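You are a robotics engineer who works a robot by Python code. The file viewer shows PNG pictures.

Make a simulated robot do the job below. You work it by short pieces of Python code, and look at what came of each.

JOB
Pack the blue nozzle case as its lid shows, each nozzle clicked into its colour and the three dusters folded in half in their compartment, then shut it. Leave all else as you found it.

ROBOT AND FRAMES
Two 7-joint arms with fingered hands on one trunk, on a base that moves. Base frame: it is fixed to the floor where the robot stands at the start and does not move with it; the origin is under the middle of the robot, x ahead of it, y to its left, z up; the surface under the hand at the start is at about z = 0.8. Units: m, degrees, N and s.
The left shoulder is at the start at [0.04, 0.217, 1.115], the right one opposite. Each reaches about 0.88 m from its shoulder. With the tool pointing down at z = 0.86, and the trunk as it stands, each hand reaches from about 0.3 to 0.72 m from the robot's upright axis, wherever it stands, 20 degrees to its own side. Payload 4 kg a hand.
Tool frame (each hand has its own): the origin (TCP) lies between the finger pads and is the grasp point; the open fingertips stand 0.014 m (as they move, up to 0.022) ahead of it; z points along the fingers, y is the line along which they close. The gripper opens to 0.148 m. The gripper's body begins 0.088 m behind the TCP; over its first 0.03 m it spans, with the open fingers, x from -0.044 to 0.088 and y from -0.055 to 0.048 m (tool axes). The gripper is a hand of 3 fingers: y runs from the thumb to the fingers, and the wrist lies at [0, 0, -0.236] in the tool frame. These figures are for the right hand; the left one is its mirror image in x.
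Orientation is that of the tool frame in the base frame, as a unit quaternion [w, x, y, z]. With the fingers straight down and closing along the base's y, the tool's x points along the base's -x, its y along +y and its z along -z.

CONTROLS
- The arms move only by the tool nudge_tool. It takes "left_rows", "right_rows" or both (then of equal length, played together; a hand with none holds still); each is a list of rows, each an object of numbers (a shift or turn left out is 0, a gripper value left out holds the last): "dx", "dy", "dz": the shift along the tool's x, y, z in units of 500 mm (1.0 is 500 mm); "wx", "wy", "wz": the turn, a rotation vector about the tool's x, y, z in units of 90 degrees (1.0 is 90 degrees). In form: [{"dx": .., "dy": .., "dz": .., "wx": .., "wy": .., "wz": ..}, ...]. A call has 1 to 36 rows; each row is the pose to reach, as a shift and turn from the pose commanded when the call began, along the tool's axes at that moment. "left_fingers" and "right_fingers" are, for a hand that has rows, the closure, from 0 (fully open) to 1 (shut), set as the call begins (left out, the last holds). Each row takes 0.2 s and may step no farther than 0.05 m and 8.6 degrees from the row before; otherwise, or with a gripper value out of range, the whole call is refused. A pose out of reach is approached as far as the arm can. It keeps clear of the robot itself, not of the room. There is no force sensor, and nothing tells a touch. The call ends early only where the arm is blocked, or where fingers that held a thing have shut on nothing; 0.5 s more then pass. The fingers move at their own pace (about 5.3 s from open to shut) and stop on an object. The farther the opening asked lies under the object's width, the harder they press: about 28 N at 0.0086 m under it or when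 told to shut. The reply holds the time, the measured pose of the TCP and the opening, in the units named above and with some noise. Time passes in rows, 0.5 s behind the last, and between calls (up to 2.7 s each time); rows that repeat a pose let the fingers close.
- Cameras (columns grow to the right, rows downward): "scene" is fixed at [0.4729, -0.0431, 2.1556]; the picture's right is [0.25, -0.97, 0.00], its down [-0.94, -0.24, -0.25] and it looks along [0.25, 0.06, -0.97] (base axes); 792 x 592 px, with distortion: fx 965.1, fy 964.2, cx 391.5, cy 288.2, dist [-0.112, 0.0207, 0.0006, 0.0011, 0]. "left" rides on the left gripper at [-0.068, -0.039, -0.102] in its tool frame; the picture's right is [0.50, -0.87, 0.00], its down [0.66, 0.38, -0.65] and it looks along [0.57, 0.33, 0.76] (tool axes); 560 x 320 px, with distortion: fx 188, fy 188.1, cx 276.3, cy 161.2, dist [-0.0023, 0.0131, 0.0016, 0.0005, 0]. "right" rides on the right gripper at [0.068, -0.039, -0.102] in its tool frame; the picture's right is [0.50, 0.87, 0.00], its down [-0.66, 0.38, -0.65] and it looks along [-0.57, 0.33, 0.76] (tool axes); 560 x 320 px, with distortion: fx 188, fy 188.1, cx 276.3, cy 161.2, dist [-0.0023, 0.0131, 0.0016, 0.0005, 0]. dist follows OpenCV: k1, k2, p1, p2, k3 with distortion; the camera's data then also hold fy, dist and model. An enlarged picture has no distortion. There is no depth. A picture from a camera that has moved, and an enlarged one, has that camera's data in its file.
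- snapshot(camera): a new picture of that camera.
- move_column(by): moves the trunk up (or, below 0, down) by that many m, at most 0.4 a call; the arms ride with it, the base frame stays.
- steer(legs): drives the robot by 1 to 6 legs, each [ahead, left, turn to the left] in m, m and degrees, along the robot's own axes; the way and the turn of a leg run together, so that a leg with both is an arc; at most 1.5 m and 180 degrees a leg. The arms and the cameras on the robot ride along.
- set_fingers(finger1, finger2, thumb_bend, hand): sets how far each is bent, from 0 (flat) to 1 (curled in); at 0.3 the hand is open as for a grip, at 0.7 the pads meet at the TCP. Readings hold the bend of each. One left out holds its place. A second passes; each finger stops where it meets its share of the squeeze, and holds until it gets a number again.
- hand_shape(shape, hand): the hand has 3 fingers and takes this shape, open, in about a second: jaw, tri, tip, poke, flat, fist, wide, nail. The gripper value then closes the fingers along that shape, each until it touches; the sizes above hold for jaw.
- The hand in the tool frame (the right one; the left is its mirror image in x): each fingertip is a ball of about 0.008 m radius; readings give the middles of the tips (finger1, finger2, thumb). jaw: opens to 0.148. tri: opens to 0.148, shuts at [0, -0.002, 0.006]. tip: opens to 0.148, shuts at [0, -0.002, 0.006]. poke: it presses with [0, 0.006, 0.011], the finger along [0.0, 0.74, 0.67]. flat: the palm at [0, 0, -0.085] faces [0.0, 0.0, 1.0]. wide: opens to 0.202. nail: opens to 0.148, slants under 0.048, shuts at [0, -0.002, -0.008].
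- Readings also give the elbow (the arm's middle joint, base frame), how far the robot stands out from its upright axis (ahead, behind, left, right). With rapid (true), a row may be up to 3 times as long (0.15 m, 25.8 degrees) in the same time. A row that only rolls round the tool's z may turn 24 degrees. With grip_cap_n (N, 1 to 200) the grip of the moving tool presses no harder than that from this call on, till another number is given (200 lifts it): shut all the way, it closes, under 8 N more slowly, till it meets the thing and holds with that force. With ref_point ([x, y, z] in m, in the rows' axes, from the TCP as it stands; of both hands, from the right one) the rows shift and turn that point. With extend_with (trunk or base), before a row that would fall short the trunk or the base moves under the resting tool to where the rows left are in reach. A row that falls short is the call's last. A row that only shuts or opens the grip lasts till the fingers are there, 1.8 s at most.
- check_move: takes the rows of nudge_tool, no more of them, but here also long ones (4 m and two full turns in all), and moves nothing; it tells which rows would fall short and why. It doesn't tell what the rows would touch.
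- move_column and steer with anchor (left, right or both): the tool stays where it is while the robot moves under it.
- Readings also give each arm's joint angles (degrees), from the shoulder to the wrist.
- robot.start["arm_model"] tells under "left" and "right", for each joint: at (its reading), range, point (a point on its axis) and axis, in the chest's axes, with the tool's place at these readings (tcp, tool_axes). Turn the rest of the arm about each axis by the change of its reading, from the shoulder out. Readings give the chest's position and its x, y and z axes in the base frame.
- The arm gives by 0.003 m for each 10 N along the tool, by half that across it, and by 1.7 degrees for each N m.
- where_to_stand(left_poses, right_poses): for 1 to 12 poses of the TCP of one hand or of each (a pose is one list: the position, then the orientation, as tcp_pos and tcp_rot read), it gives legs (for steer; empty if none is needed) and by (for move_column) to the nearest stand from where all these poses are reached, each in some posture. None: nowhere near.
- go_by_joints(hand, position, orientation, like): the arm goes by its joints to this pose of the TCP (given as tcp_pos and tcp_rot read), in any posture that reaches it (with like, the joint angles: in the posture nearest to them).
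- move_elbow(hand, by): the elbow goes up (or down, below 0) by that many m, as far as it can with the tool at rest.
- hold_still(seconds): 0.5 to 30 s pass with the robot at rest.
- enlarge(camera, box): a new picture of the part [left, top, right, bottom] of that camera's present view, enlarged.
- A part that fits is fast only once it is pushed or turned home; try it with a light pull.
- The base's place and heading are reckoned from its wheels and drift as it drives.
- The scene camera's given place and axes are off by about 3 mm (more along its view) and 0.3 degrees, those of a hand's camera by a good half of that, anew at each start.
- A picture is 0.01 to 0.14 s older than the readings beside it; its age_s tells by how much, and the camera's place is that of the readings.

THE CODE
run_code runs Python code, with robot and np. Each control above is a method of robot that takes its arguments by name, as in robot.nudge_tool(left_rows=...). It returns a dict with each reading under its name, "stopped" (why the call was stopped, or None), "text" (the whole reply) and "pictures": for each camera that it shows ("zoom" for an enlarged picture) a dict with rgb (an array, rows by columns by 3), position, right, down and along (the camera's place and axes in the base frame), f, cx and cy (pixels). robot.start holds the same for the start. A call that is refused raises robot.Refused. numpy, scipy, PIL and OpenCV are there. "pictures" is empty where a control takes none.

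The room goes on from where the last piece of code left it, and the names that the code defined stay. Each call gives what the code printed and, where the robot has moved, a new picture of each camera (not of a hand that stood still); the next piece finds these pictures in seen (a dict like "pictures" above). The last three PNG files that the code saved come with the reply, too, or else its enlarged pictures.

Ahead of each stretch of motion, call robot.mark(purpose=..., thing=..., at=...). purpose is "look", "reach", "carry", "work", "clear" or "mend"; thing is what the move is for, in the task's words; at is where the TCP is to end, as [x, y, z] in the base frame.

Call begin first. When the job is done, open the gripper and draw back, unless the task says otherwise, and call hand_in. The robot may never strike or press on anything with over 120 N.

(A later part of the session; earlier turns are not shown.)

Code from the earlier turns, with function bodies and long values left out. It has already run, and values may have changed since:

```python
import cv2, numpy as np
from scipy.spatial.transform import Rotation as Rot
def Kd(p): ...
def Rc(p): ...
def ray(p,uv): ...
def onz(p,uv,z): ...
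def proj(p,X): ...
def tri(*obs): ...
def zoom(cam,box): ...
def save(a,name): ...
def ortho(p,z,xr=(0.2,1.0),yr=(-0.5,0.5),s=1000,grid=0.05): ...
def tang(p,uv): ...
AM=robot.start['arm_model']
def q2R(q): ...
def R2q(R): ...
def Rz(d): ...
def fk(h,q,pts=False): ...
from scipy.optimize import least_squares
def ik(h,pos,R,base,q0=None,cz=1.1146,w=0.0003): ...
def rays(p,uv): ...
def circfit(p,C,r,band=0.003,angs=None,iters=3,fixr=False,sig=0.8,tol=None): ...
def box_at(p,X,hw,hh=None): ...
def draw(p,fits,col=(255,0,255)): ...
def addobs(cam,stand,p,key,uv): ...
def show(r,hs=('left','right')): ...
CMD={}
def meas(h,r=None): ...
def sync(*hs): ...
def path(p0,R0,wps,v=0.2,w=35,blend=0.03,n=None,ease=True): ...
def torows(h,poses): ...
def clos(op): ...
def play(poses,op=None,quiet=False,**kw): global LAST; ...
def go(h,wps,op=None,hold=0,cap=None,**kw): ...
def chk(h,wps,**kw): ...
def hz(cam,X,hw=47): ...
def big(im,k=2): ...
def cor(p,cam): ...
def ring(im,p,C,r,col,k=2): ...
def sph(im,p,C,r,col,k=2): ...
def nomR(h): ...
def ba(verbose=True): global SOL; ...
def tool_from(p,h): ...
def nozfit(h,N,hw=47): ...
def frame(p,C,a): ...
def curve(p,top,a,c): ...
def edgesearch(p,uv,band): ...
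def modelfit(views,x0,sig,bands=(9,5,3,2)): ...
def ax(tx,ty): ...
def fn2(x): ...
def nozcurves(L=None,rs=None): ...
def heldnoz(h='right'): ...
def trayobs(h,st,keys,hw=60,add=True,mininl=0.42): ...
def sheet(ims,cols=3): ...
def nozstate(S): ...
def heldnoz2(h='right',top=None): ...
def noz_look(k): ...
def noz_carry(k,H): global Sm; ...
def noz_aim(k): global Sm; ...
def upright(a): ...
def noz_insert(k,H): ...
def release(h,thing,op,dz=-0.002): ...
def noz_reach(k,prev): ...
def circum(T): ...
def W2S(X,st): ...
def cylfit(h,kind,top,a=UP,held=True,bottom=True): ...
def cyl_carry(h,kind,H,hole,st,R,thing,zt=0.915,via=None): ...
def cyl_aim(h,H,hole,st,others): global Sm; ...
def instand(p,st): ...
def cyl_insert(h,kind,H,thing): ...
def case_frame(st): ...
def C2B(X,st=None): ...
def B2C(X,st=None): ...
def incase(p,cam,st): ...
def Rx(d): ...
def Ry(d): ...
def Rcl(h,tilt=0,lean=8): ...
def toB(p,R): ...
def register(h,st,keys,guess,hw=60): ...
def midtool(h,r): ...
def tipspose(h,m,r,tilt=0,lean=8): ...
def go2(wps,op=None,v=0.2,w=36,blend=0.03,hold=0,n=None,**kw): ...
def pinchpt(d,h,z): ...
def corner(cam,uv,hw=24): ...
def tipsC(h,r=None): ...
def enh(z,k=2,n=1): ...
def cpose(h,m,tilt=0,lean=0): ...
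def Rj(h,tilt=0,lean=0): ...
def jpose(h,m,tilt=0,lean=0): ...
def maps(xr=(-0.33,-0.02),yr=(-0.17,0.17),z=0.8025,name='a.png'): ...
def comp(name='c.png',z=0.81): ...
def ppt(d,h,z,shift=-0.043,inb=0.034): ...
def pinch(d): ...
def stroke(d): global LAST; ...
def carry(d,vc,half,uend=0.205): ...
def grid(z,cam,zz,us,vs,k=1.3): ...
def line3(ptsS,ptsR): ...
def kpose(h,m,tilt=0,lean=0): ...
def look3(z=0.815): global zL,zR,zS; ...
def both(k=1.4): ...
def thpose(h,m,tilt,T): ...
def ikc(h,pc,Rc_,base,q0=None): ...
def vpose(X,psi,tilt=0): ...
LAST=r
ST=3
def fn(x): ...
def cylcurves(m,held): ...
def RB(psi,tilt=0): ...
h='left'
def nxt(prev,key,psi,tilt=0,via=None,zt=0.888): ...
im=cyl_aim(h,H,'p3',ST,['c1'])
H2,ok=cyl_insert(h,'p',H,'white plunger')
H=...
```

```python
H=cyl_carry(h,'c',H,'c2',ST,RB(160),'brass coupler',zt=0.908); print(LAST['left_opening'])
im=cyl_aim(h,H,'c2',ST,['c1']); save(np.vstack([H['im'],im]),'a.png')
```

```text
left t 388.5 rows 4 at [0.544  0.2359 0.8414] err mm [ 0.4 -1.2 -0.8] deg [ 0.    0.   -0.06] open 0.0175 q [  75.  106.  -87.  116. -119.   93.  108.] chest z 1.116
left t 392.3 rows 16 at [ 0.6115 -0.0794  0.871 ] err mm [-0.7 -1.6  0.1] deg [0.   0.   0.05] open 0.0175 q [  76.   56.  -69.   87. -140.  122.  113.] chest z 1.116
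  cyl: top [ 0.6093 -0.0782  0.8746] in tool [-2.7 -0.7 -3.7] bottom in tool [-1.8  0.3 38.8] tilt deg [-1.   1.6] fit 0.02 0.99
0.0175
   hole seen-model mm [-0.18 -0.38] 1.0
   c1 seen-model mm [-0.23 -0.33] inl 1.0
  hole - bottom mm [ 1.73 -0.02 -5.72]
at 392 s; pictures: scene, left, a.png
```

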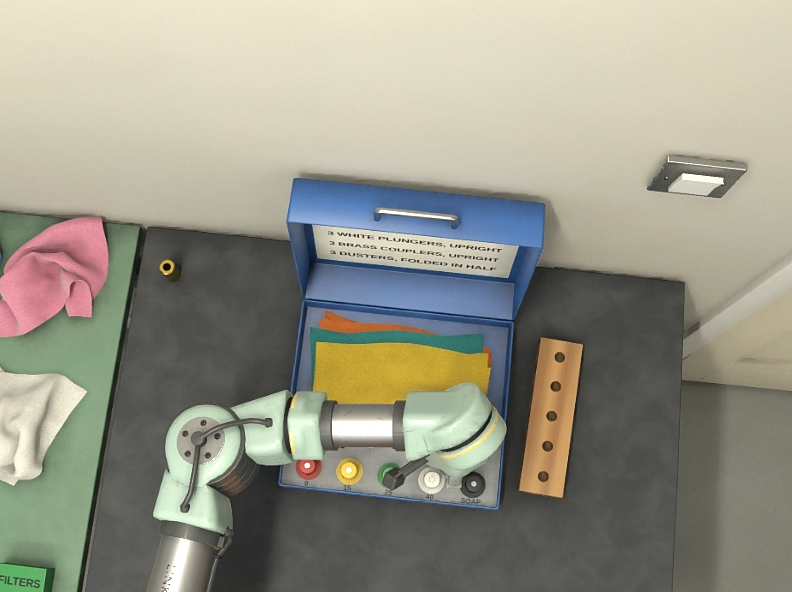

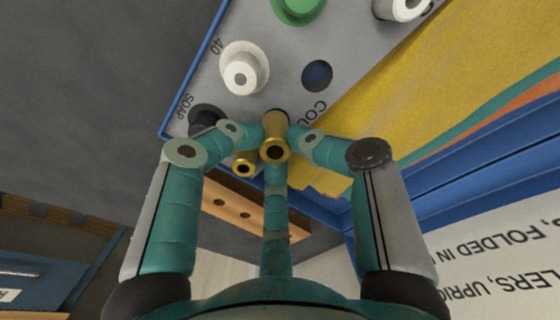

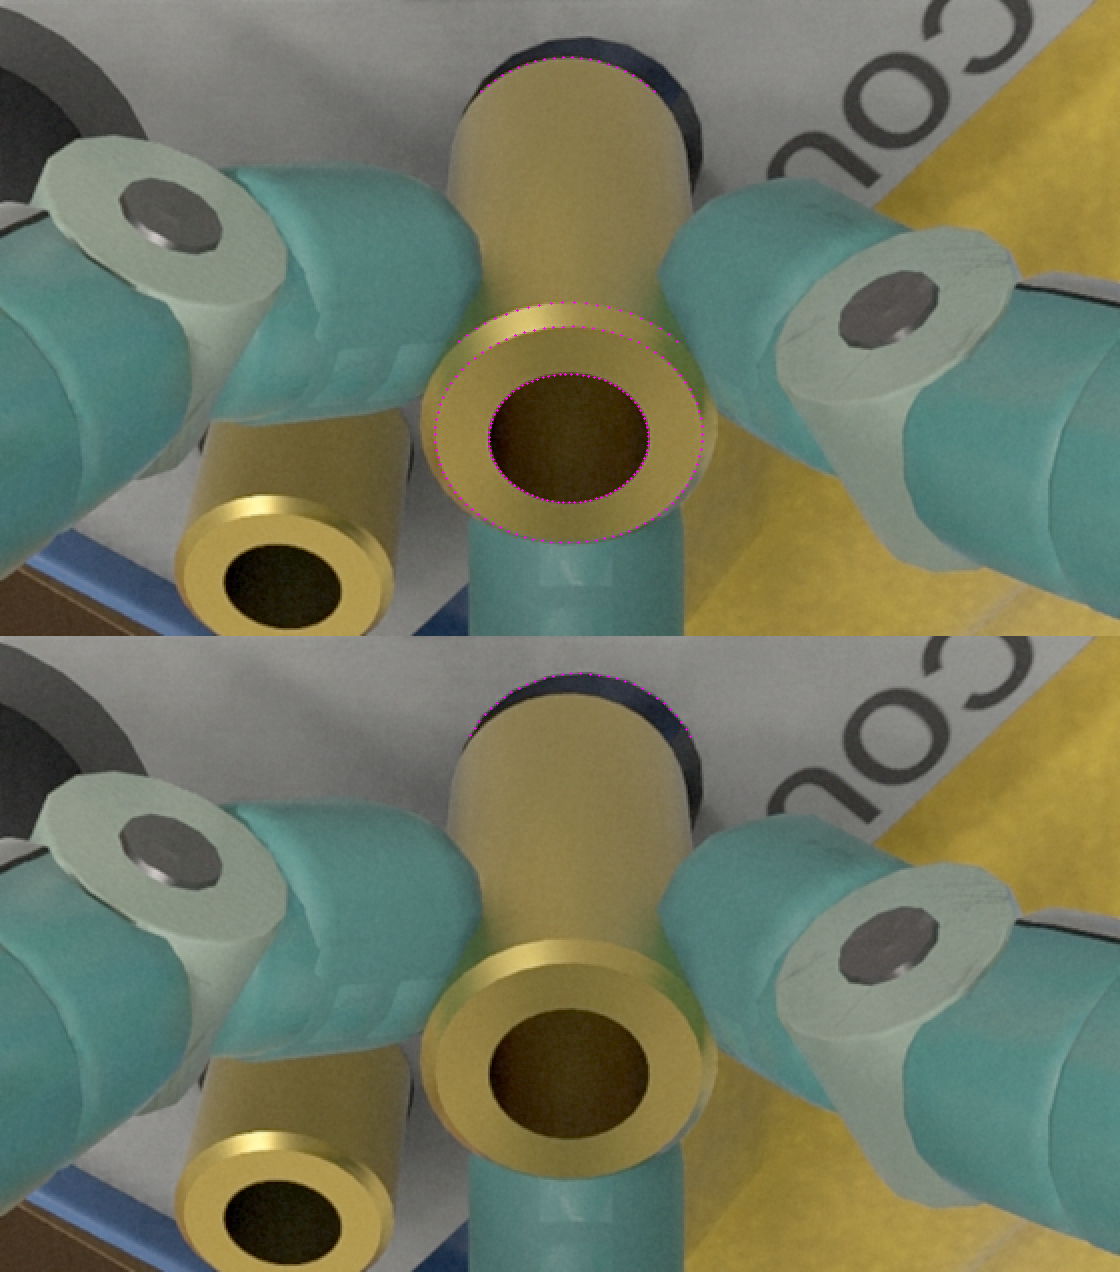

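```python
H2,ok=cyl_insert(h,'c',H,'brass coupler'); save(H2['im'],'b.png')
X=SOL['pt']('cB',ST)
for tl in (0,2,4,6):
    R=RB(150,tl); W=[(CMD[h][0]+[0,0,0.045],CMD[h][1]),(C2B([0.12,0.19,0.888]),RB(150)),(np.r_[X[:2],0.888],R),(X-[0,0,0.003],R)]
    print(tl,robot.check_move(left_rows=torows(h,path(*CMD[h],W,v=0.18,blend=0.02)))['text'][:160])
    base=LAST['robot x, y, heading']; print(ik('left',X-[0,0,0.003],R,base,q0=[80,90,-90,50,-115,95,50],cz=1.116)[:2])
```

```text
left t 393.7 rows 4 at [ 0.614  -0.0809  0.8578] err mm [-0.6 -2.  -0.3] deg [-0.07  0.1  -0.06] open 0.0179 q [  76.   55.  -71.   84. -140.  122.  112.] chest z 1.116
  cyl: top [ 0.6121 -0.0795  0.8613] in tool [-2.3 -1.  -3.5] bottom in tool [-1.2  0.7 38.9] tilt deg [-0.   0.8] fit 0.23 0.99
  depth in hole mm 7.6
left t 394.9 rows 3 at [ 0.614  -0.0804  0.8448] err mm [-0.6 -1.5  0.3] deg [-0.08 -0.01 -0.06] open 0.0178 q [  74.   55.  -70.   84. -140.  120.  113.] chest z 1.1161
  cyl: top [ 0.6126 -0.0791  0.8485] in tool [-2.1 -0.9 -3.7] bottom in tool [-1.6  0.4 38.8] tilt deg [0.8 0.3] fit 0.02 1.0
  foot z 0.806
0 every row is in reach
left fingertips at the last pose, as now bent (base frame): [[0.74, 0.365, 0.837], [0.766, 0.357, 0.837], [0.763, 0.382, 0.836]]
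(array([  81.0923,   71.0377,  -90.7598,   10.9234, -113.8578,  102.8535,   23.4918]), np.float64(0.001546516073021895))
2 every row is in reach
left fingertips at the last pose, as now bent (base frame): [[0.74, 0.365, 0.836], [0.766, 0.357, 0.837], [0.763, 0.382, 0.836]]
(array([  80.9126,   77.7813,  -90.2976,   26.2339, -113.2973,   99.0329,   33.7512]), np.float64(2.34893502619809e-06))
4 every row is in reach
left fingertips at the last pose, as now bent (base frame): [[0.74, 0.365, 0.835], [0.766, 0.357, 0.837], [0.763, 0.382, 0.836]]
(array([  80.249 ,   81.5756,  -89.6061,   34.7574, -112.8534,   95.5691,   40.0343]), np.float64(9.682290493056918e-07))
6 every row is in reach
left fingertips at the last pose, as now bent (base frame): [[0.74, 0.365, 0.835], [0.766, 0.357, 0.837], [0.763, 0.382, 0.837]]
(array([  79.6802,   84.3537,  -89.3607,   40.9505, -112.309 ,   92.2553,   44.937 ]), np.float64(4.254041137290959e-07))
at 395 s; pictures: scene, left, b.png
```

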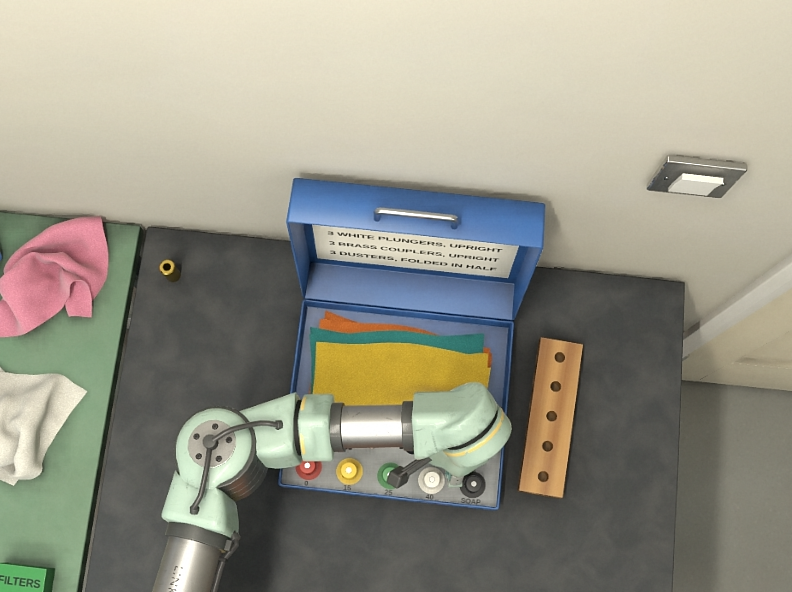

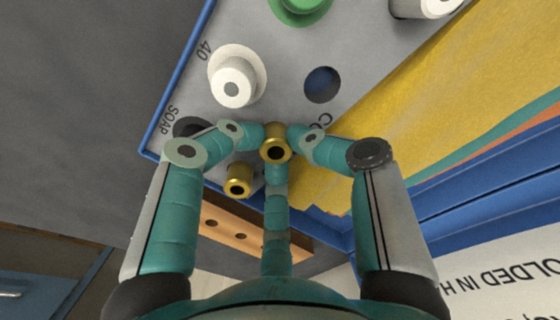

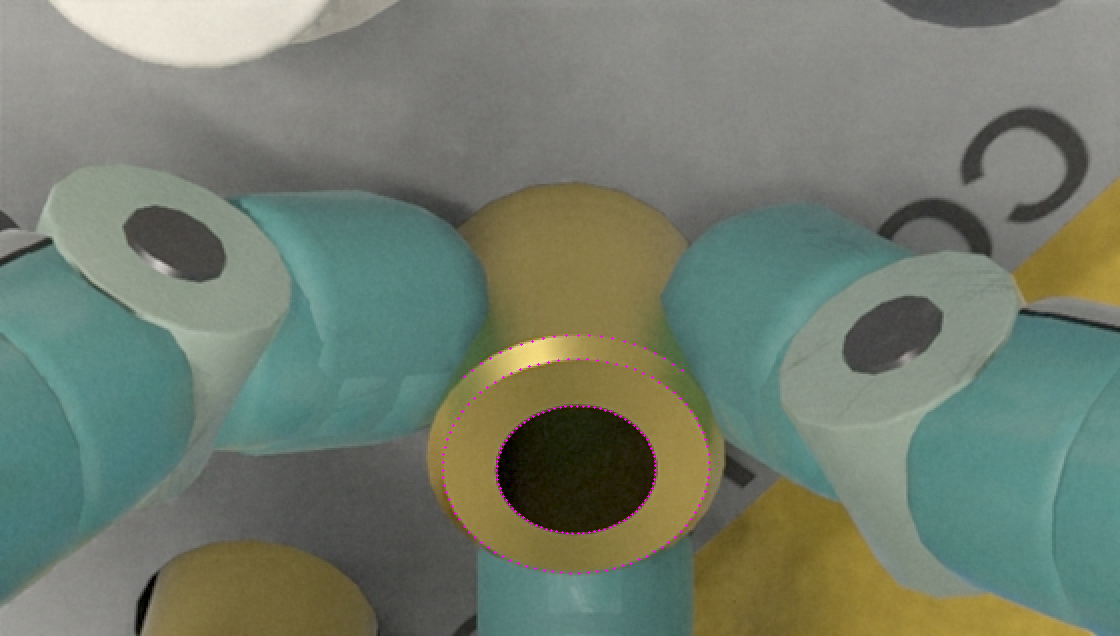

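```python
H=nxt('c','cB',150,tilt=3,via=[(C2B([0.125,0.19,0.888]),RB(152,1))])
if H: save(H['im'],'a.png')
```

```text
left t 401.7 rows 18 at [0.7572 0.3678 0.8415] err mm [ 0.2 -0.9 -0.1] deg [ 0.17  0.05 -0.26] open 0.0372 q [  64.   83.  -65.   38. -122.  101.   39.] chest z 1.116
  cyl: top [0.7572 0.3676 0.8443] in tool [-0.1  0.3 -2.8] bottom in tool [-2.   1.5 39.6] tilt deg [ 0.2 -0. ] fit 0.24 0.96
at 402 s; pictures: scene, left, a.png
```

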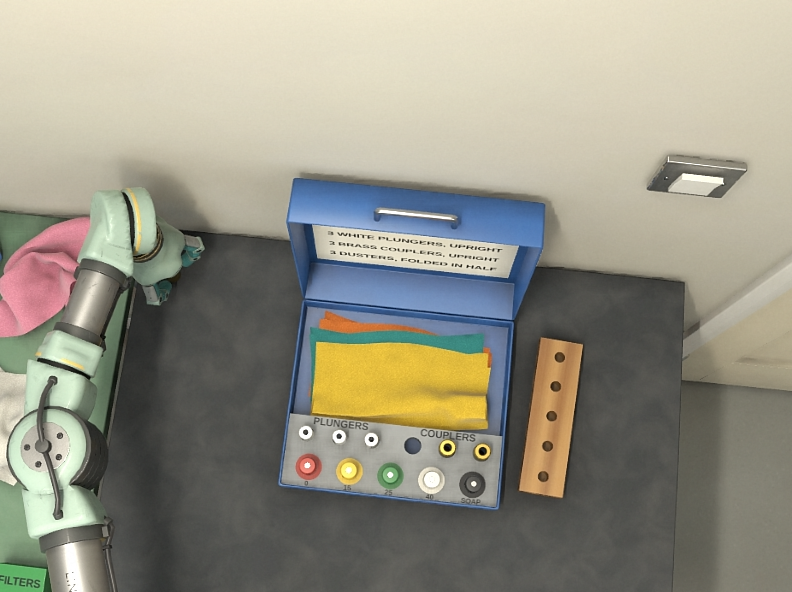

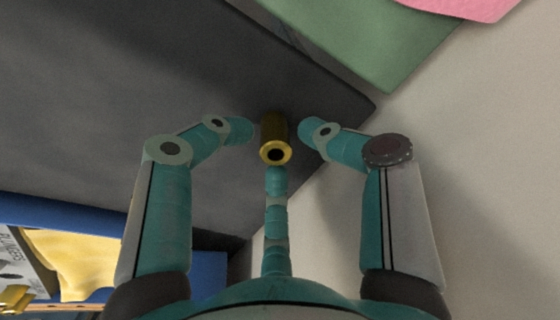

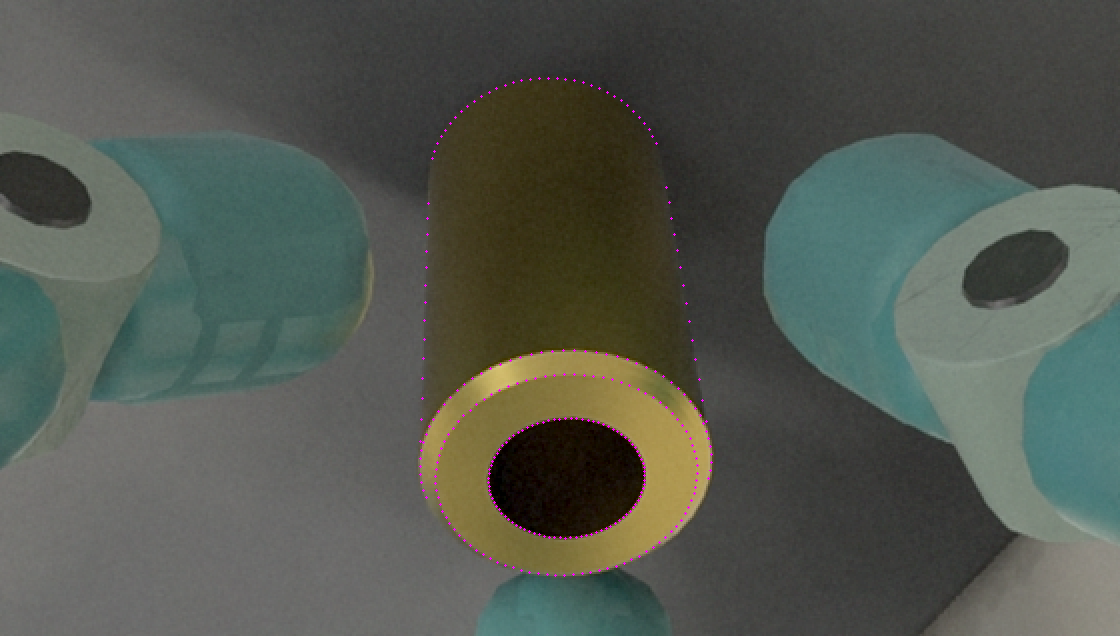

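```python
H=cyl_carry(h,'c',H,'c1',ST,RB(150,1.5),'brass coupler',zt=0.906,via=[(C2B([0.125,0.185,0.906]),RB(150,2))]); print(LAST['left_opening'])
im=cyl_aim(h,H,'c1',ST,['grn']); save(np.vstack([H['im'],im]),'a.png')
```

```text
left t 403.7 rows 4 at [0.7572 0.3678 0.8413] err mm [ 0.1 -1.4 -0.1] deg [ 0.19  0.16 -0.25] open 0.019 q [  64.   83.  -65.   38. -122.  101.   39.] chest z 1.116
left t 408.9 rows 20 at [ 0.6038 -0.0329  0.8709] err mm [-0.5 -1.4 -0. ] deg [ 0.1   0.14 -0.01] open 0.019 q [  71.   63.  -65.   96. -142.  123.  104.] chest z 1.1166
  cyl: top [ 0.6028 -0.0332  0.8746] in tool [-1.   0.6 -3.8] bottom in tool [-1.9  2.  38.7] tilt deg [0.4 0.9] fit 0.22 0.99
0.019
   hole seen-model mm [-0.08 -0.43] 1.0
   grn seen-model mm [-0.09 -0.57] inl 0.83
  hole - bottom mm [ 2.29  0.95 -5.72]
at 409 s; pictures: scene, left, a.png
```

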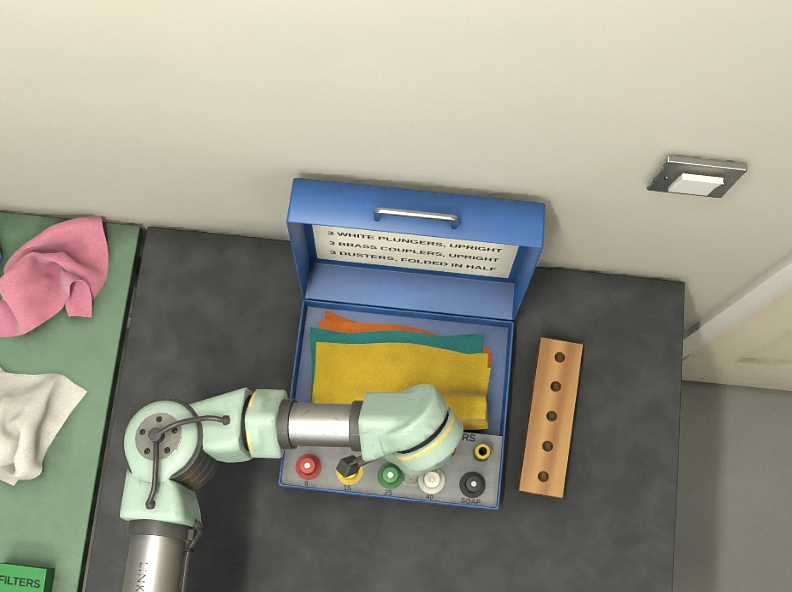

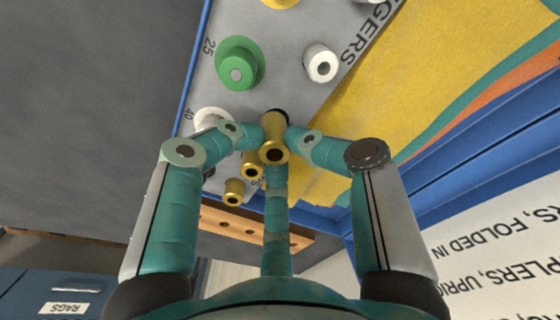

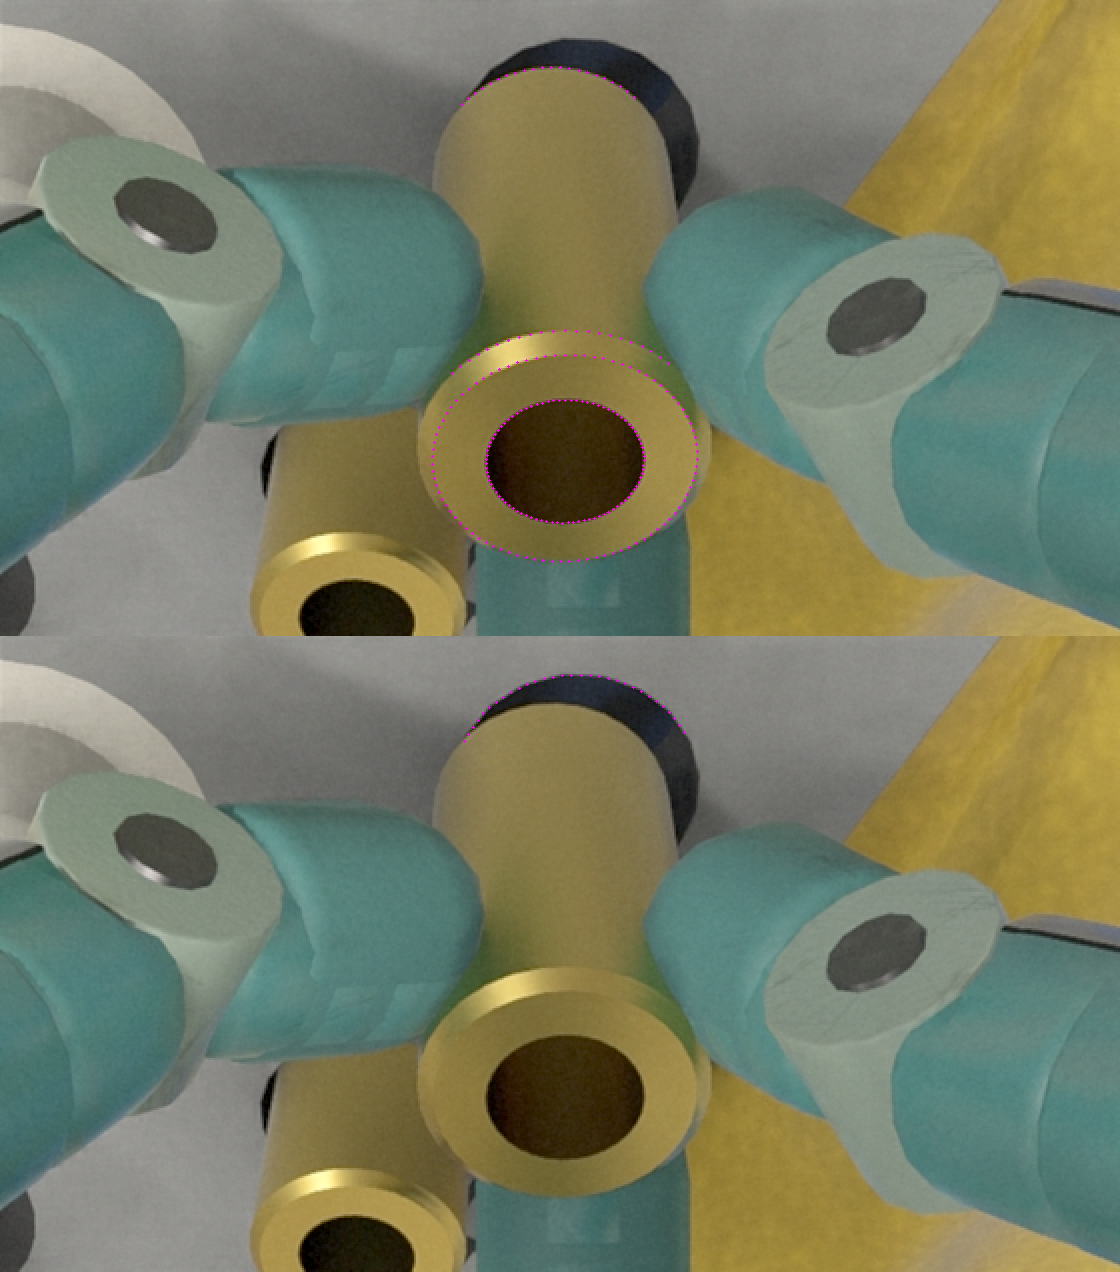

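```python
H2,ok=cyl_insert(h,'c',H,'brass coupler')
if ok and H2['top'][2]-0.0425<0.8075:
    c,R0=CMD[h]; robot.mark(purpose='clear',thing='brass coupler',at=[c[0],c[1],0.9])
    r=play({h:[(c,R0)]*3+[(c+[0,0,d],R0) for d in (0.004,0.016,0.036,0.055)]},{h:0.036})
zS=zoom('scene',[280,165,560,325]); save(big(zS['rgb'],1.4),'a.png')
zH=zoom('scene',[360,190,480,245]); save(big(zH['rgb'],1.2),'b.png')
print(zS['rgb'].shape,zH['rgb'].shape)
```

```text
left t 410.2 rows 4 at [ 0.6058 -0.0318  0.8581] err mm [-0.5 -0.6 -0.1] deg [0.09 0.24 0.  ] open 0.0191 q [  70.   63.  -65.   95. -142.  122.  104.] chest z 1.1166
  cyl: top [ 0.6052 -0.0323  0.8613] in tool [-0.6  0.7 -3.4] bottom in tool [-1.5  2.3 39. ] tilt deg [0.2 0.4] fit 0.04 0.97
  depth in hole mm 7.6
left t 411.4 rows 3 at [ 0.6055 -0.032   0.8449] err mm [-0.8 -0.8  0.3] deg [ 0.07  0.13 -0.  ] open 0.0191 q [  68.   63.  -65.   95. -142.  120.  105.] chest z 1.1166
  cyl: top [ 0.6047 -0.0326  0.8484] in tool [-0.8  0.7 -3.7] bottom in tool [-1.8  2.1 38.7] tilt deg [0.3 0.1] fit 0.02 0.98
  foot z 0.8059
left t 414.1 rows 7 at [ 0.6055 -0.0318  0.8998] err mm [-0.8 -0.6  0.2] deg [ 0.07  0.13 -0.02] open 0.0358 q [  77.   63.  -67.   95. -143.  128.  101.] chest z 1.1166
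(588, 792, 3) (588, 792, 3)
at 414 s; pictures: scene, left, a.png, b.png
```

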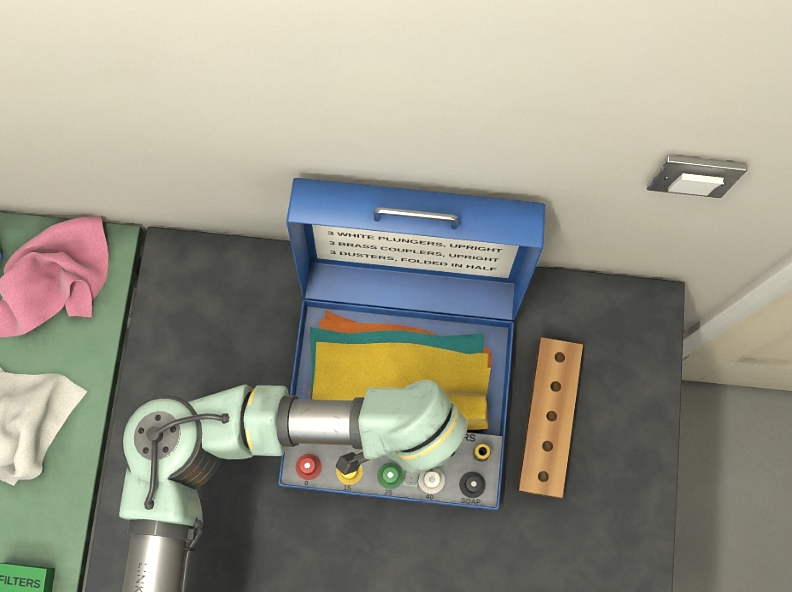

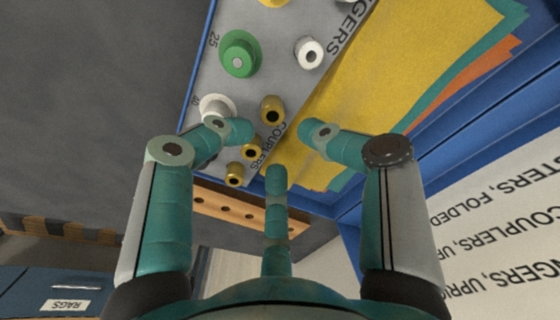

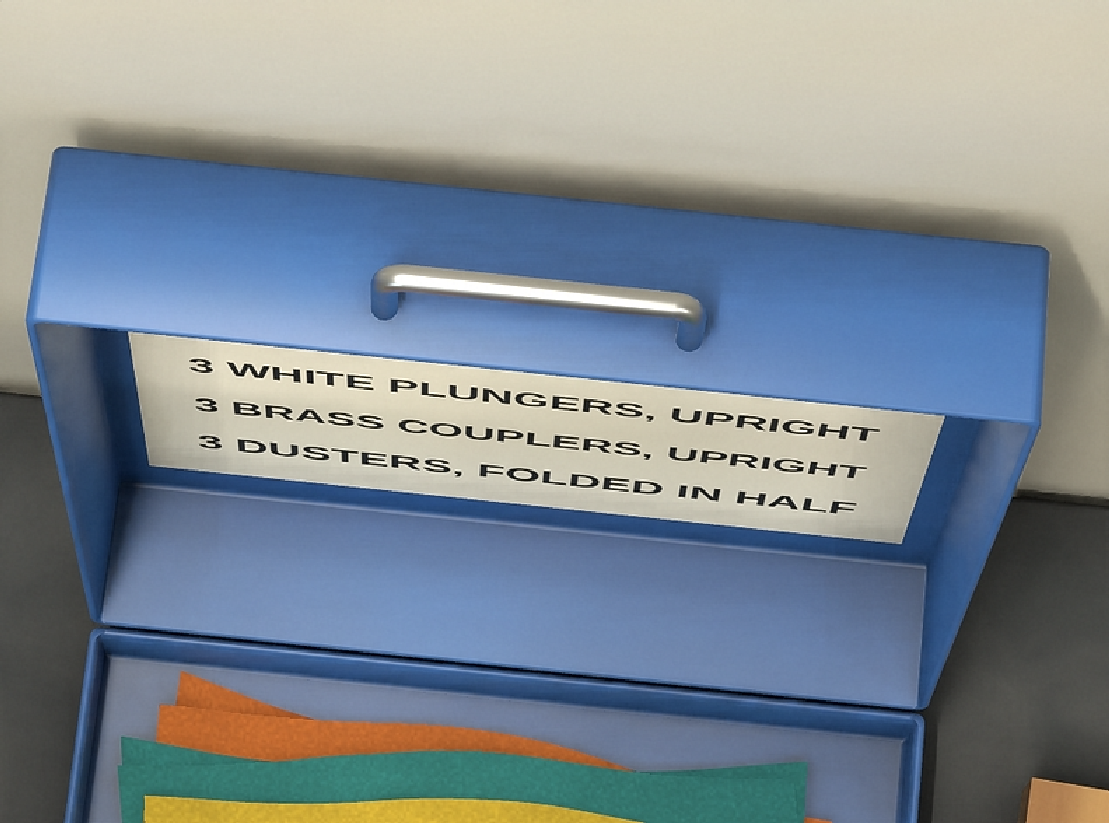

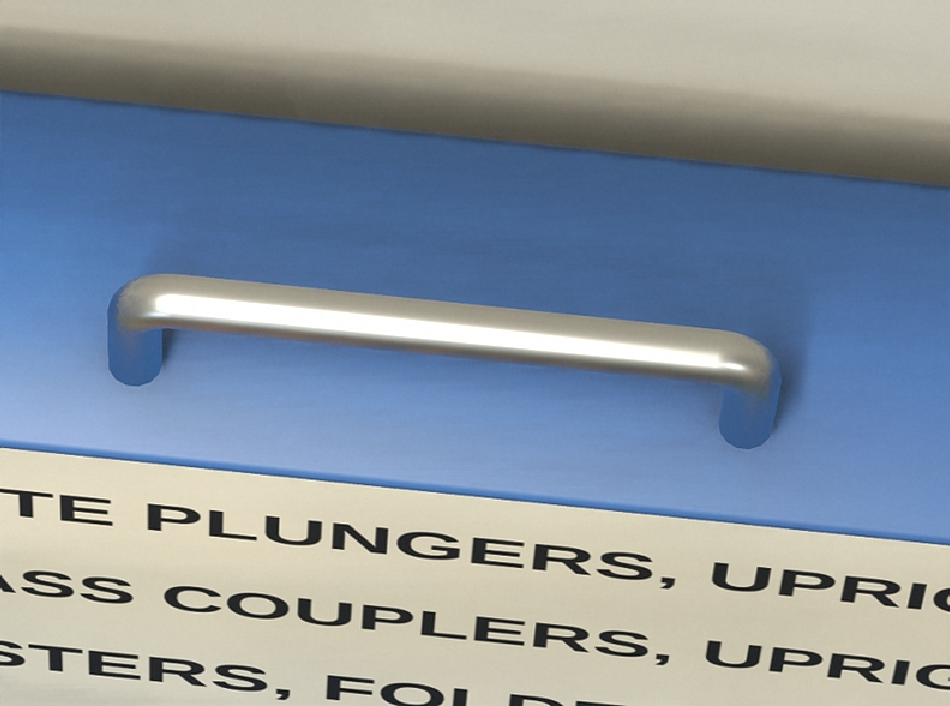

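```python
qS=incase(zS,'scene',0); qH=incase(zH,'scene',0); print(qS['position'])
def pair(q,a,b,k,wid):
    zs=np.arange(0.8,1.2,0.0002); d=[abs(onz(q,np.array(a)/k,z)[1]-onz(q,np.array(b)/k,z)[1]-wid) for z in zs]; z=zs[np.argmin(d)]
    return onz(q,np.array(a)/k,z).round(4),onz(q,np.array(b)/k,z).round(4)
for nm,a,b in [('base back top',(90,634),(926,718)),('lid back rim',(90,622),(928,708))]:
    print(nm,onz(qS,np.array(a)/1.4,0.833).round(4),onz(qS,np.array(b)/1.4,0.833).round(4))
wid=0.3005
print('rim',pair(qS,(27,320),(1041,425),1.4,wid)); print('top',pair(qS,(53,149),(1050,249),1.4,wid))
zl=zoom('left',[400,180,560,320]); save(enh(zl,1.5),'a.png')
```

```text
[-0.0857 -0.0116  2.1546]
base back top [0.2284 0.1495 0.833 ] [ 0.2299 -0.1504  0.833 ]
lid back rim [0.2328 0.1501 0.833 ] [ 0.2336 -0.1508  0.833 ]
rim (array([0.2612, 0.1497, 1.086 ]), array([ 0.2611, -0.1507,  1.086 ]))
top (array([0.3176, 0.1501, 1.0806]), array([ 0.318 , -0.1504,  1.0806]))
at 414 s; pictures: a.png
```

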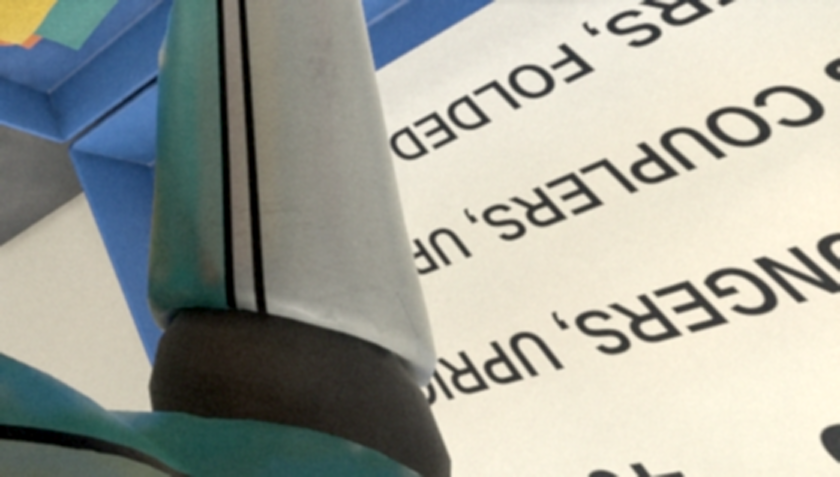

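```python
A0=np.array([0.2612,0,1.086]); e_n=np.array([0.0568,0,-0.0058]); e_n/=np.linalg.norm(e_n); e_s=np.array([-e_n[2],0,e_n[0]])
def onplane(q,uv,P,n): o,v=ray(q,uv); return o+v*((P-o)@n)/(v@n)
Bs=[onplane(qH,np.array(p)/1.2,A0,e_s) for p in [(135,360),(746,421)]]; print(np.round(Bs,4),[(b-A0)@e_n for b in Bs])
mid=np.mean(Bs,0)
for d in (0.02,0.025,0.03,0.035): print(d,(np.ravel(proj(qH,(mid+d*e_s)[None]))*1.2).round(1))
print('bar middle in picture about',(443,328),'px per mm',np.linalg.norm(np.diff(proj(qH,np.array([mid,mid+[0,0.001,0]])),axis=0))*1.2)
zB=zoom('scene',[400,200,436,227]); save(zB['rgb'],'a.png'); qB=incase(zB,'scene',0)
col=zB['rgb'][:,380:412].astype(float).mean(1); 
for y in range(200,420,8): print(y,col[y].round())
```

```text
[[ 0.2772  0.0452  1.0844]
 [ 0.2775 -0.0455  1.0843]] [np.float64(0.016086879370341724), np.float64(0.01636000889479374)]
0.02 [444.8 333.3]
0.025 [446.  318.6]
0.03 [447.2 303.9]
0.035 [448.5 289.1]
bar middle in picture about (443, 328) px per mm 6.77045651026203
200 [ 72. 104. 150.]
208 [ 72. 104. 150.]
216 [ 72. 103. 149.]
224 [ 72. 103. 147.]
232 [ 73. 104. 148.]
240 [ 73. 104. 149.]
248 [ 74. 106. 152.]
256 [ 80. 108. 149.]
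264 [148. 144. 131.]
272 [155. 150. 134.]
280 [160. 155. 138.]
288 [171. 166. 150.]
296 [206. 201. 185.]
304 [255. 255. 255.]
312 [255. 255. 255.]
320 [255. 255. 255.]
328 [255. 255. 254.]
336 [177. 179. 171.]
344 [116. 114. 106.]
352 [103.  91.  83.]
360 [ 81. 100. 134.]
368 [ 81. 111. 157.]
376 [ 83. 114. 163.]
384 [ 86. 119. 169.]
392 [ 89. 122. 171.]
400 [ 92. 126. 175.]
408 [ 95. 129. 179.]
416 [ 99. 134. 184.]
at 414 s; pictures: a.png
```

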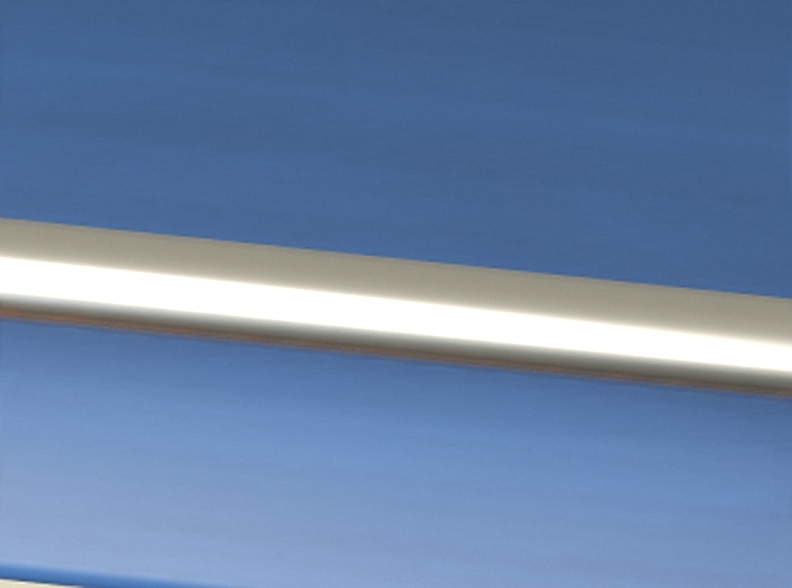

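```python
HG=np.array([0.2315,0,0.833]); BAR=np.array([0.2795,0,1.1063])
def barpos(a): return HG+Ry(-a)@(BAR-HG)      # a: degrees closed from the open lid
print(barpos(0),barpos(48),barpos(96))
BT=np.array([0,-0.004,0.004])
def lpose(a,el,back=0.0,bt=BT,v=0.0):
    R=Rj('left',90-el); return toB(barpos(a)+[0,v,0]-R@(bt+[0,0,back]),R)
def elev(a): return 60-(60-25)*a/96
Wa=[vpose([0.08,-0.01,1.0],130,10),vpose([0.17,0,1.135],102,24),lpose(0,60,0.05),lpose(0,60,0.0)]
Wb=[lpose(a,elev(a)) for a in range(8,97,8)]
print(robot.check_move(left_rows=torows(h,Wa+Wb))['text'])
base=LAST['robot x, y, heading']
for cz in (1.116,1.2):
    q=np.array(LAST['left_joint angles'])
    for p,R in Wa+Wb[1::2]:
        q,e,el=ik('left',p,R,base,q0=q,cz=cz); print(cz,B2C(p).round(3),np.round(q),round(e,4),B2C(el).round(2))
```

```text
[0.2795 0.     1.1063] [0.0605 0.     1.0515] [-0.0453  0.      0.8522]
left hand would fall short: row 14, 15, 16 (row 14: joint 3, 4, 5 at its end (1 is at the shoulder); short by 0.04 m and 3.0 degrees; another posture of the arm reaches the last pose; with extend_with the robot looks for a place from which the rows are in reach)
left fingertips at the last pose, as now bent (base frame): [[0.504, 0.0, 0.836], [0.51, -0.044, 0.836], [0.523, -0.02, 0.87]]
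1.116 [ 0.08 -0.01  1.  ] [  97.   64.  -79.   91. -147.  135.   71.] 0.0 [-0.02  0.25  1.15]
1.116 [0.17  0.    1.135] [ 120.   57.  -95.   71. -153.  134.   26.] 0.0 [-0.03  0.23  1.23]
1.116 [0.249 0.    1.151] [ 118.   51.  -94.   50. -152.  118.    8.] 0.0 [-0.04  0.19  1.24]
1.116 [ 0.274 -0.     1.108] [ 112.   51.  -91.   46. -150.  111.   10.] 0.0 [-0.03  0.18  1.21]
1.116 [0.197 0.    1.11 ] [ 115.   61.  -94.   82. -158.  123.   26.] 0.0 [-0.03  0.25  1.2 ]
1.116 [0.122 0.    1.091] [ 122.   64. -105.  106. -161.  128.   43.] 0.0 [-0.03  0.27  1.21]
1.116 [0.055 0.    1.051] [ 131.   61. -123.  125. -161.  127.   66.] 0.0 [-0.04  0.27  1.24]
1.116 [ 0.001 -0.     0.995] [ 133.   47. -143.  138. -161.  120.   99.] 0.0 [-0.05  0.2   1.28]
1.116 [-0.035 -0.     0.926] [ 121.   33. -144.  138. -161.  124.  116.] 0.0237 [-0.07  0.1   1.26]
1.116 [-0.051  0.     0.85 ] [ 106.   24. -144.  130. -161.  128.  125.] 0.0491 [-0.09  0.02  1.19]
1.2 [ 0.08 -0.01  1.  ] [  81.   65.  -72.   95. -146.  123.   80.] 0.0 [-0.02  0.26  1.18]
1.2 [0.17  0.    1.135] [ 106.   62.  -86.   81. -154.  127.   36.] 0.0 [-0.02  0.25  1.26]
1.2 [0.249 0.    1.151] [ 106.   58.  -87.   63. -154.  114.   19.] 0.0 [-0.02  0.22  1.26]
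1.2 [ 0.274 -0.     1.108] [ 100.   57.  -84.   57. -151.  106.   20.] 0.0 [-0.02  0.21  1.24]
1.2 [0.197 0.    1.11 ] [ 100.   65.  -87.   89. -160.  116.   35.] 0.0 [-0.02  0.26  1.24]
1.2 [0.122 0.    1.091] [ 114.   67. -109.  111. -161.  118.   57.] 0.0 [-0.02  0.28  1.26]
1.2 [0.055 0.    1.051] [ 128.   58. -138.  127. -161.  113.   87.] 0.0 [-0.03  0.24  1.31]
1.2 [ 0.001 -0.     0.995] [ 121.   44. -144.  133. -161.  115.  108.] 0.0197 [-0.04  0.16  1.32]
1.2 [-0.035 -0.     0.926] [ 108.   30. -144.  129. -161.  120.  122.] 0.0423 [-0.06  0.06  1.28]
1.2 [-0.051  0.     0.85 ] [  94.   22. -144.  117. -161.  122.  128.] 0.0629 [-0.09  0.01  1.2 ]
at 414 s; pictures: scene
```

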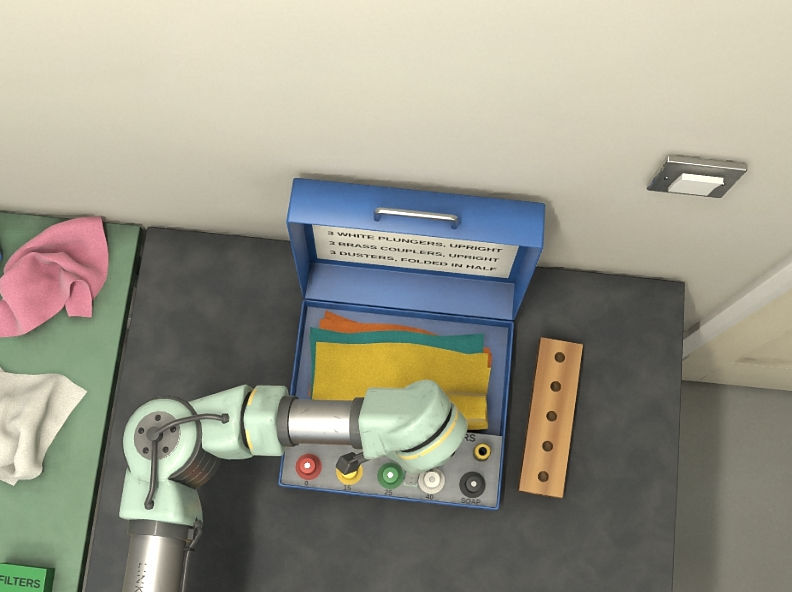

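```python
lo,hi=np.array(AM['left']['range']).T
def trial(e0,e1,cz,skew=0,v=0.0,base=base,show=False,ww=0.0003):
    q=np.array(LAST['left_joint angles']); worst=0; mm=99; qs=[]
    seq=[vpose([0.08,-0.01,1.0],130,10),vpose([0.17,0,1.135],102,24)]
    for a in [0,12,24,36,48,60,72,84,96]:
        el=e0+(e1-e0)*a/96; R=Rj('left',90-el)@Ry(skew); seq.append(toB(barpos(a)+[0,v,0]-R@BT,R))
    for p,R in seq:
        q,e,el=ik('left',p,R,base,q0=q,cz=cz); worst=max(worst,e); mm=min(mm,np.minimum(q-lo,hi-q).min()); qs.append(np.round(q))
    return round(worst,4),round(mm,1),qs[2],qs[-3],qs[-1]
for cz in (1.116,1.05,0.98):
    for e0,e1 in [(55,35),(55,45)]:
        for skew in (-15,0,15):
            print(cz,e0,e1,skew,*trial(e0,e1,cz,skew))
```

```text
1.116 55 35 -15 0.0 3.0 [ 112.   43. -101.   40. -159.  116.   12.] [ 119.   42. -131.  128. -160.  139.   89.] [ 104.   28. -141.  127. -161.  130.  118.]
1.116 55 35 0 0.0295 3.0 [ 111.   55.  -91.   56. -153.  109.   17.] [ 128.   46. -141.  139. -161.  120.  104.] [ 109.   31. -144.  133. -161.  119.  124.]
1.116 55 35 15 0.0663 3.0 [ 108.   64.  -83.   64. -142.   98.   19.] [ 134.   56. -144.  141. -161.  105.  102.] [ 115.   38. -144.  137. -161.  108.  122.]
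1.116 55 45 -15 0.0 3.0 [ 112.   43. -101.   40. -159.  116.   12.] [ 116.   47. -122.  125. -159.  141.   79.] [ 103.   38. -131.  126. -160.  130.  105.]
1.116 55 45 0 0.0092 3.0 [ 111.   55.  -91.   56. -153.  109.   17.] [ 120.   56. -124.  136. -161.  127.   87.] [ 112.   39. -144.  136. -161.  111.  122.]
1.116 55 45 15 0.0436 3.0 [ 108.   64.  -83.   64. -142.   98.   19.] [ 125.   67. -128.  141. -161.  110.   89.] [ 118.   50. -144.  139. -161.   98.  117.]
1.05 55 35 -15 0.2079 3.0 [ 115.   30. -104.   11. -152.  110.   -2.] [  98.    4. -144.    5. -155.  161.   -7.] [  78.   -4. -144.    5. -161.  157.   20.]
1.05 55 35 0 0.0134 3.0 [ 120.   48.  -97.   43. -150.  111.    9.] [ 131.   52. -127.  138. -161.  133.   84.] [ 120.   33. -144.  141. -161.  122.  120.]
1.05 55 35 15 0.0503 3.0 [ 118.   58.  -88.   54. -141.  103.   11.] [ 132.   63. -123.  141. -161.  121.   80.] [ 124.   41. -144.  141. -161.  111.  116.]
1.05 55 45 -15 0.2021 3.0 [ 115.   30. -104.   11. -152.  110.   -2.] [ 100.    7. -144.    5. -149.  161.  -13.] [  83.    0. -138.    5. -160.  161.    5.]
1.05 55 45 0 0.0004 3.0 [ 120.   48.  -97.   43. -150.  111.    9.] [ 124.   58. -113.  134. -160.  139.   71.] [ 119.   45. -137.  141. -161.  120.  110.]
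1.05 55 45 15 0.033 3.0 [ 118.   58.  -88.   54. -141.  103.   11.] [ 118.   70. -103.  141. -161.  127.   71.] [ 126.   51. -144.  141. -161.  102.  112.]
0.98 55 35 -15 0.2146 3.0 [ 122.   28. -112.   11. -148.  111.   -4.] [ 108.    6. -144.    5. -155.  161.  -15.] [  89.   -1. -144.    5. -161.  161.    6.]
0.98 55 35 0 0.0114 3.0 [ 125.   32. -104.   11. -141.  106.   -7.] [ 137.   53. -119.  133. -160.  142.   67.] [ 126.   39. -135.  141. -161.  132.  103.]
0.98 55 35 15 0.0464 3.0 [ 127.   47.  -95.   34. -138.  105.   -1.] [ 134.   65. -110.  141. -161.  132.   66.] [ 130.   47. -136.  141. -161.  119.  100.]
0.98 55 45 -15 0.2069 3.0 [ 122.   28. -112.   11. -148.  111.   -4.] [ 109.    8. -144.    5. -149.  161.  -20.] [  93.    2. -144.    5. -151.  161.   -3.]
0.98 55 45 0 0.2387 3.0 [ 125.   32. -104.   11. -141.  106.   -7.] [ 114.   11. -144.    5. -139.  161.  -27.] [  97.    4. -144.    5. -144.  161.  -10.]
0.98 55 45 15 0.0307 3.0 [ 127.   47.  -95.   34. -138.  105.   -1.] [ 126.   68.  -98.  136. -156.  134.   60.] [ 117.   62. -111.  141. -161.  126.   81.]
at 414 s; pictures: none, as the robot has not moved
```

```python
def trial2(e0,e1,cz,dth,back=0.0,left=0.0,skew=0):
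    y=case_frame(ST)[1]; b=np.array([base[0],base[1],0])+Rz(y)@np.array([-back,left,0]); b=[b[0],b[1],base[2]+dth]
    q=np.array([100,40,-90,70,-140,110,20.]); worst=0; mm=99; qs=[]
    for a in [48,24,0,12,24,36,48,60,72,84,96]:
        el=e0+(e1-e0)*a/96; R=Rj('left',90-el)@Ry(skew); p,R=toB(barpos(a)-R@BT,R)
        q,e,_=ik('left',p,R,b,q0=q,cz=cz,w=0.001); worst=max(worst,e); mm=min(mm,np.minimum(q-lo,hi-q).min()); qs.append(np.round(q))
    return round(worst,4),round(mm,1),qs[2],qs[-3],qs[-1]
for dth,back,left in [(15,0,0),(25,0,0),(35,0,0),(0,0.07,0),(30,0,-0.1),(56,0,-0.2)]:
    for e0,e1 in [(48,38)]:
        for cz in (1.116,1.2): print(dth,back,left,e0,e1,cz,*trial2(e0,e1,cz,dth,back,left))
```

```text
15 0 0 48 38 1.116 0.0023 3.0 [ 107.   32.  -95.   46. -145.   94.   26.] [ 115.   33. -124.  127. -161.  119.   95.] [ 110.   15. -144.  127. -161.  107.  127.]
15 0 0 48 38 1.2 0.02 3.0 [ 103.   36. -104.   55. -139.   84.   40.] [ 112.   24. -139.  125. -161.  105.  115.] [  98.   13. -144.  116. -161.  104.  128.]
25 0 0 48 38 1.116 0.0038 3.0 [ 104.    7.  -84.   11. -143.   83.   13.] [ 110.   23. -116.  119. -161.  117.   89.] [ 107.    7. -138.  120. -161.  105.  121.]
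25 0 0 48 38 1.2 0.0094 3.0 [  98.   16.  -94.   32. -139.   80.   29.] [ 107.   16. -130.  117. -161.  104.  108.] [  98.    2. -144.  110. -161.   99.  127.]
35 0 0 48 38 1.116 0.0287 3.0 [ 102.   -3.  -82.   11. -140.   75.   16.] [ 107.   13. -111.  110. -161.  113.   85.] [ 105.   -0. -132.  112. -161.  102.  113.]
35 0 0 48 38 1.2 0.0187 3.0 [  96.   -3.  -87.   11. -137.   69.   21.] [ 103.    8. -124.  108. -161.  103.  100.] [  98.   -8. -144.  104. -161.   93.  126.]
0 0.07 0 48 38 1.116 0.029 3.0 [ 112.   47. -104.   34. -136.   86.   18.] [ 130.   54. -144.  129. -161.  110.   94.] [ 113.   45. -144.  125. -161.  107.  110.]
0 0.07 0 48 38 1.2 0.04 3.0 [ 108.   52. -115.   46. -129.   75.   34.] [ 118.   51. -144.  123. -161.  103.  103.] [ 100.   40. -144.  115. -161.  101.  118.]
30 0 -0.1 48 38 1.116 0.0167 3.0 [ 104.   21.  -86.   38. -143.   89.   17.] [ 117.   30. -124.  131. -161.  109.   95.] [ 112.   11. -144.  129. -161.   99.  126.]
30 0 -0.1 48 38 1.2 0.0359 3.0 [ 100.   26.  -99.   49. -136.   79.   32.] [ 116.   17. -144.  128. -161.   93.  121.] [ 100.    9. -144.  118. -161.   98.  124.]
56 0 -0.2 48 38 1.116 0.0334 3.0 [ 102.   -8.  -78.   11. -132.   67.    3.] [ 110.   20. -114.  122. -161.   94.   84.] [ 115.   -2. -144.  121. -161.   78.  124.]
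56 0 -0.2 48 38 1.2 0.0384 3.0 [  95.   -8.  -82.   11. -129.   62.    7.] [ 118.    2. -144.  119. -161.   71.  122.] [ 103.   -3. -144.  111. -161.   79.  119.]
at 414 s; pictures: none, as the robot has not moved
```

```python
def ikm(p,R,b,q0,cz=1.116,wm=0.002,wq=0.0005):
    B=Rz(b[2]); c=np.array([b[0],b[1],0])+B@np.array([0.005,-0.0047,cz]); pp=B.T@(p-c); Rt=B.T@R; mid=(lo+hi)/2; hr=(hi-lo)/2
    def f(q):
        a,bb=fk('left',q); return np.r_[a-pp,0.2*Rot.from_matrix(Rt.T@bb).as_rotvec(),wm*((q-mid)/hr)**6,wq*np.radians(q-q0)]
    s=least_squares(f,np.clip(q0,lo+1.1,hi-1.1),bounds=(lo+1,hi-1)); a,bb,P=fk('left',s.x,True)
    return s.x,np.linalg.norm(s.fun[:6]),B2C(B@P[3]+c)
rng=np.random.default_rng(1)
for a,el in [(96,35),(72,40),(0,55)]:
    R=Rj('left',90-el); p,R=toB(barpos(a)-R@BT,R); sols=[]
    for i in range(25):
        q,e,elb=ikm(p,R,base,rng.uniform(lo,hi),wq=0.00005)
        if e<0.001 and not any(abs(q-s_[0]).max()<25 for s_ in sols): sols.append((q,elb))
    print(a,el)
    for q,elb in sols: print('  ',np.round(q),round(np.minimum(q-lo,hi-q).min()),elb.round(2))
```

```text
96 35
   [  98.   40. -135.  138.  103. -147.   39.] 6 [-0.04  0.11  1.14]
   [ 10.  -4.  -1. 138.  85. 129. -22.] 6 [-0.35  0.13  0.76]
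   [  10.   -3.   -1.  138.   -1. -130. -108.] 6 [-0.35  0.14  0.76]
72 40
   [ 39. -14.  16. 139.  66. 144. -66.] 5 [-0.31 -0.02  0.86]
   [ 116.   53. -124.  139.  111. -138.   11.] 5 [-0.03  0.2   1.21]
   [ -47.  139.   31.  139. -154.  110.  113.] 5 [-0.07  0.17  1.29]
   [ -51.  135.   37.  139.  100. -117.    5.] 5 [-0.05  0.18  1.27]
   [ 127.   46. -140.  139. -161.  120.  103.] 3 [-0.05  0.18  1.26]
   [  38.  -13.   16.  139.    1. -145. -131.] 5 [-0.3  -0.02  0.86]
0 55
   [ -47.  133.   36.   56. -109.   83.   33.] 14 [-0.05  0.2   1.28]
   [ 123.   53. -116.   56. -133.   98.   26.] 31 [-0.04  0.21  1.24]
   [ 97.  10.  61.  56.  75.  99. -39.] 33 [-0.11 -0.01  1.18]
   [-48. 132.  39.  56. 117. -85. -99.] 15 [-0.05  0.2   1.27]
   [ 110.   55.  -88.   56.   96. -111.  -92.] 53 [-0.03  0.2   1.2 ]
   [ 125.   11.  122.   56. -128.  -56. -161.] 11 [-0.14  0.03  1.31]
at 414 s; pictures: none, as the robot has not moved
```

```python
r=robot.snapshot(camera='scene')
from PIL import Image
Image.fromarray(r['pictures']['scene']['rgb']).save('/tmp/s.png')
print(r['text'][:1500])
```

```text
taken
at 414 s; pictures: s.png
```

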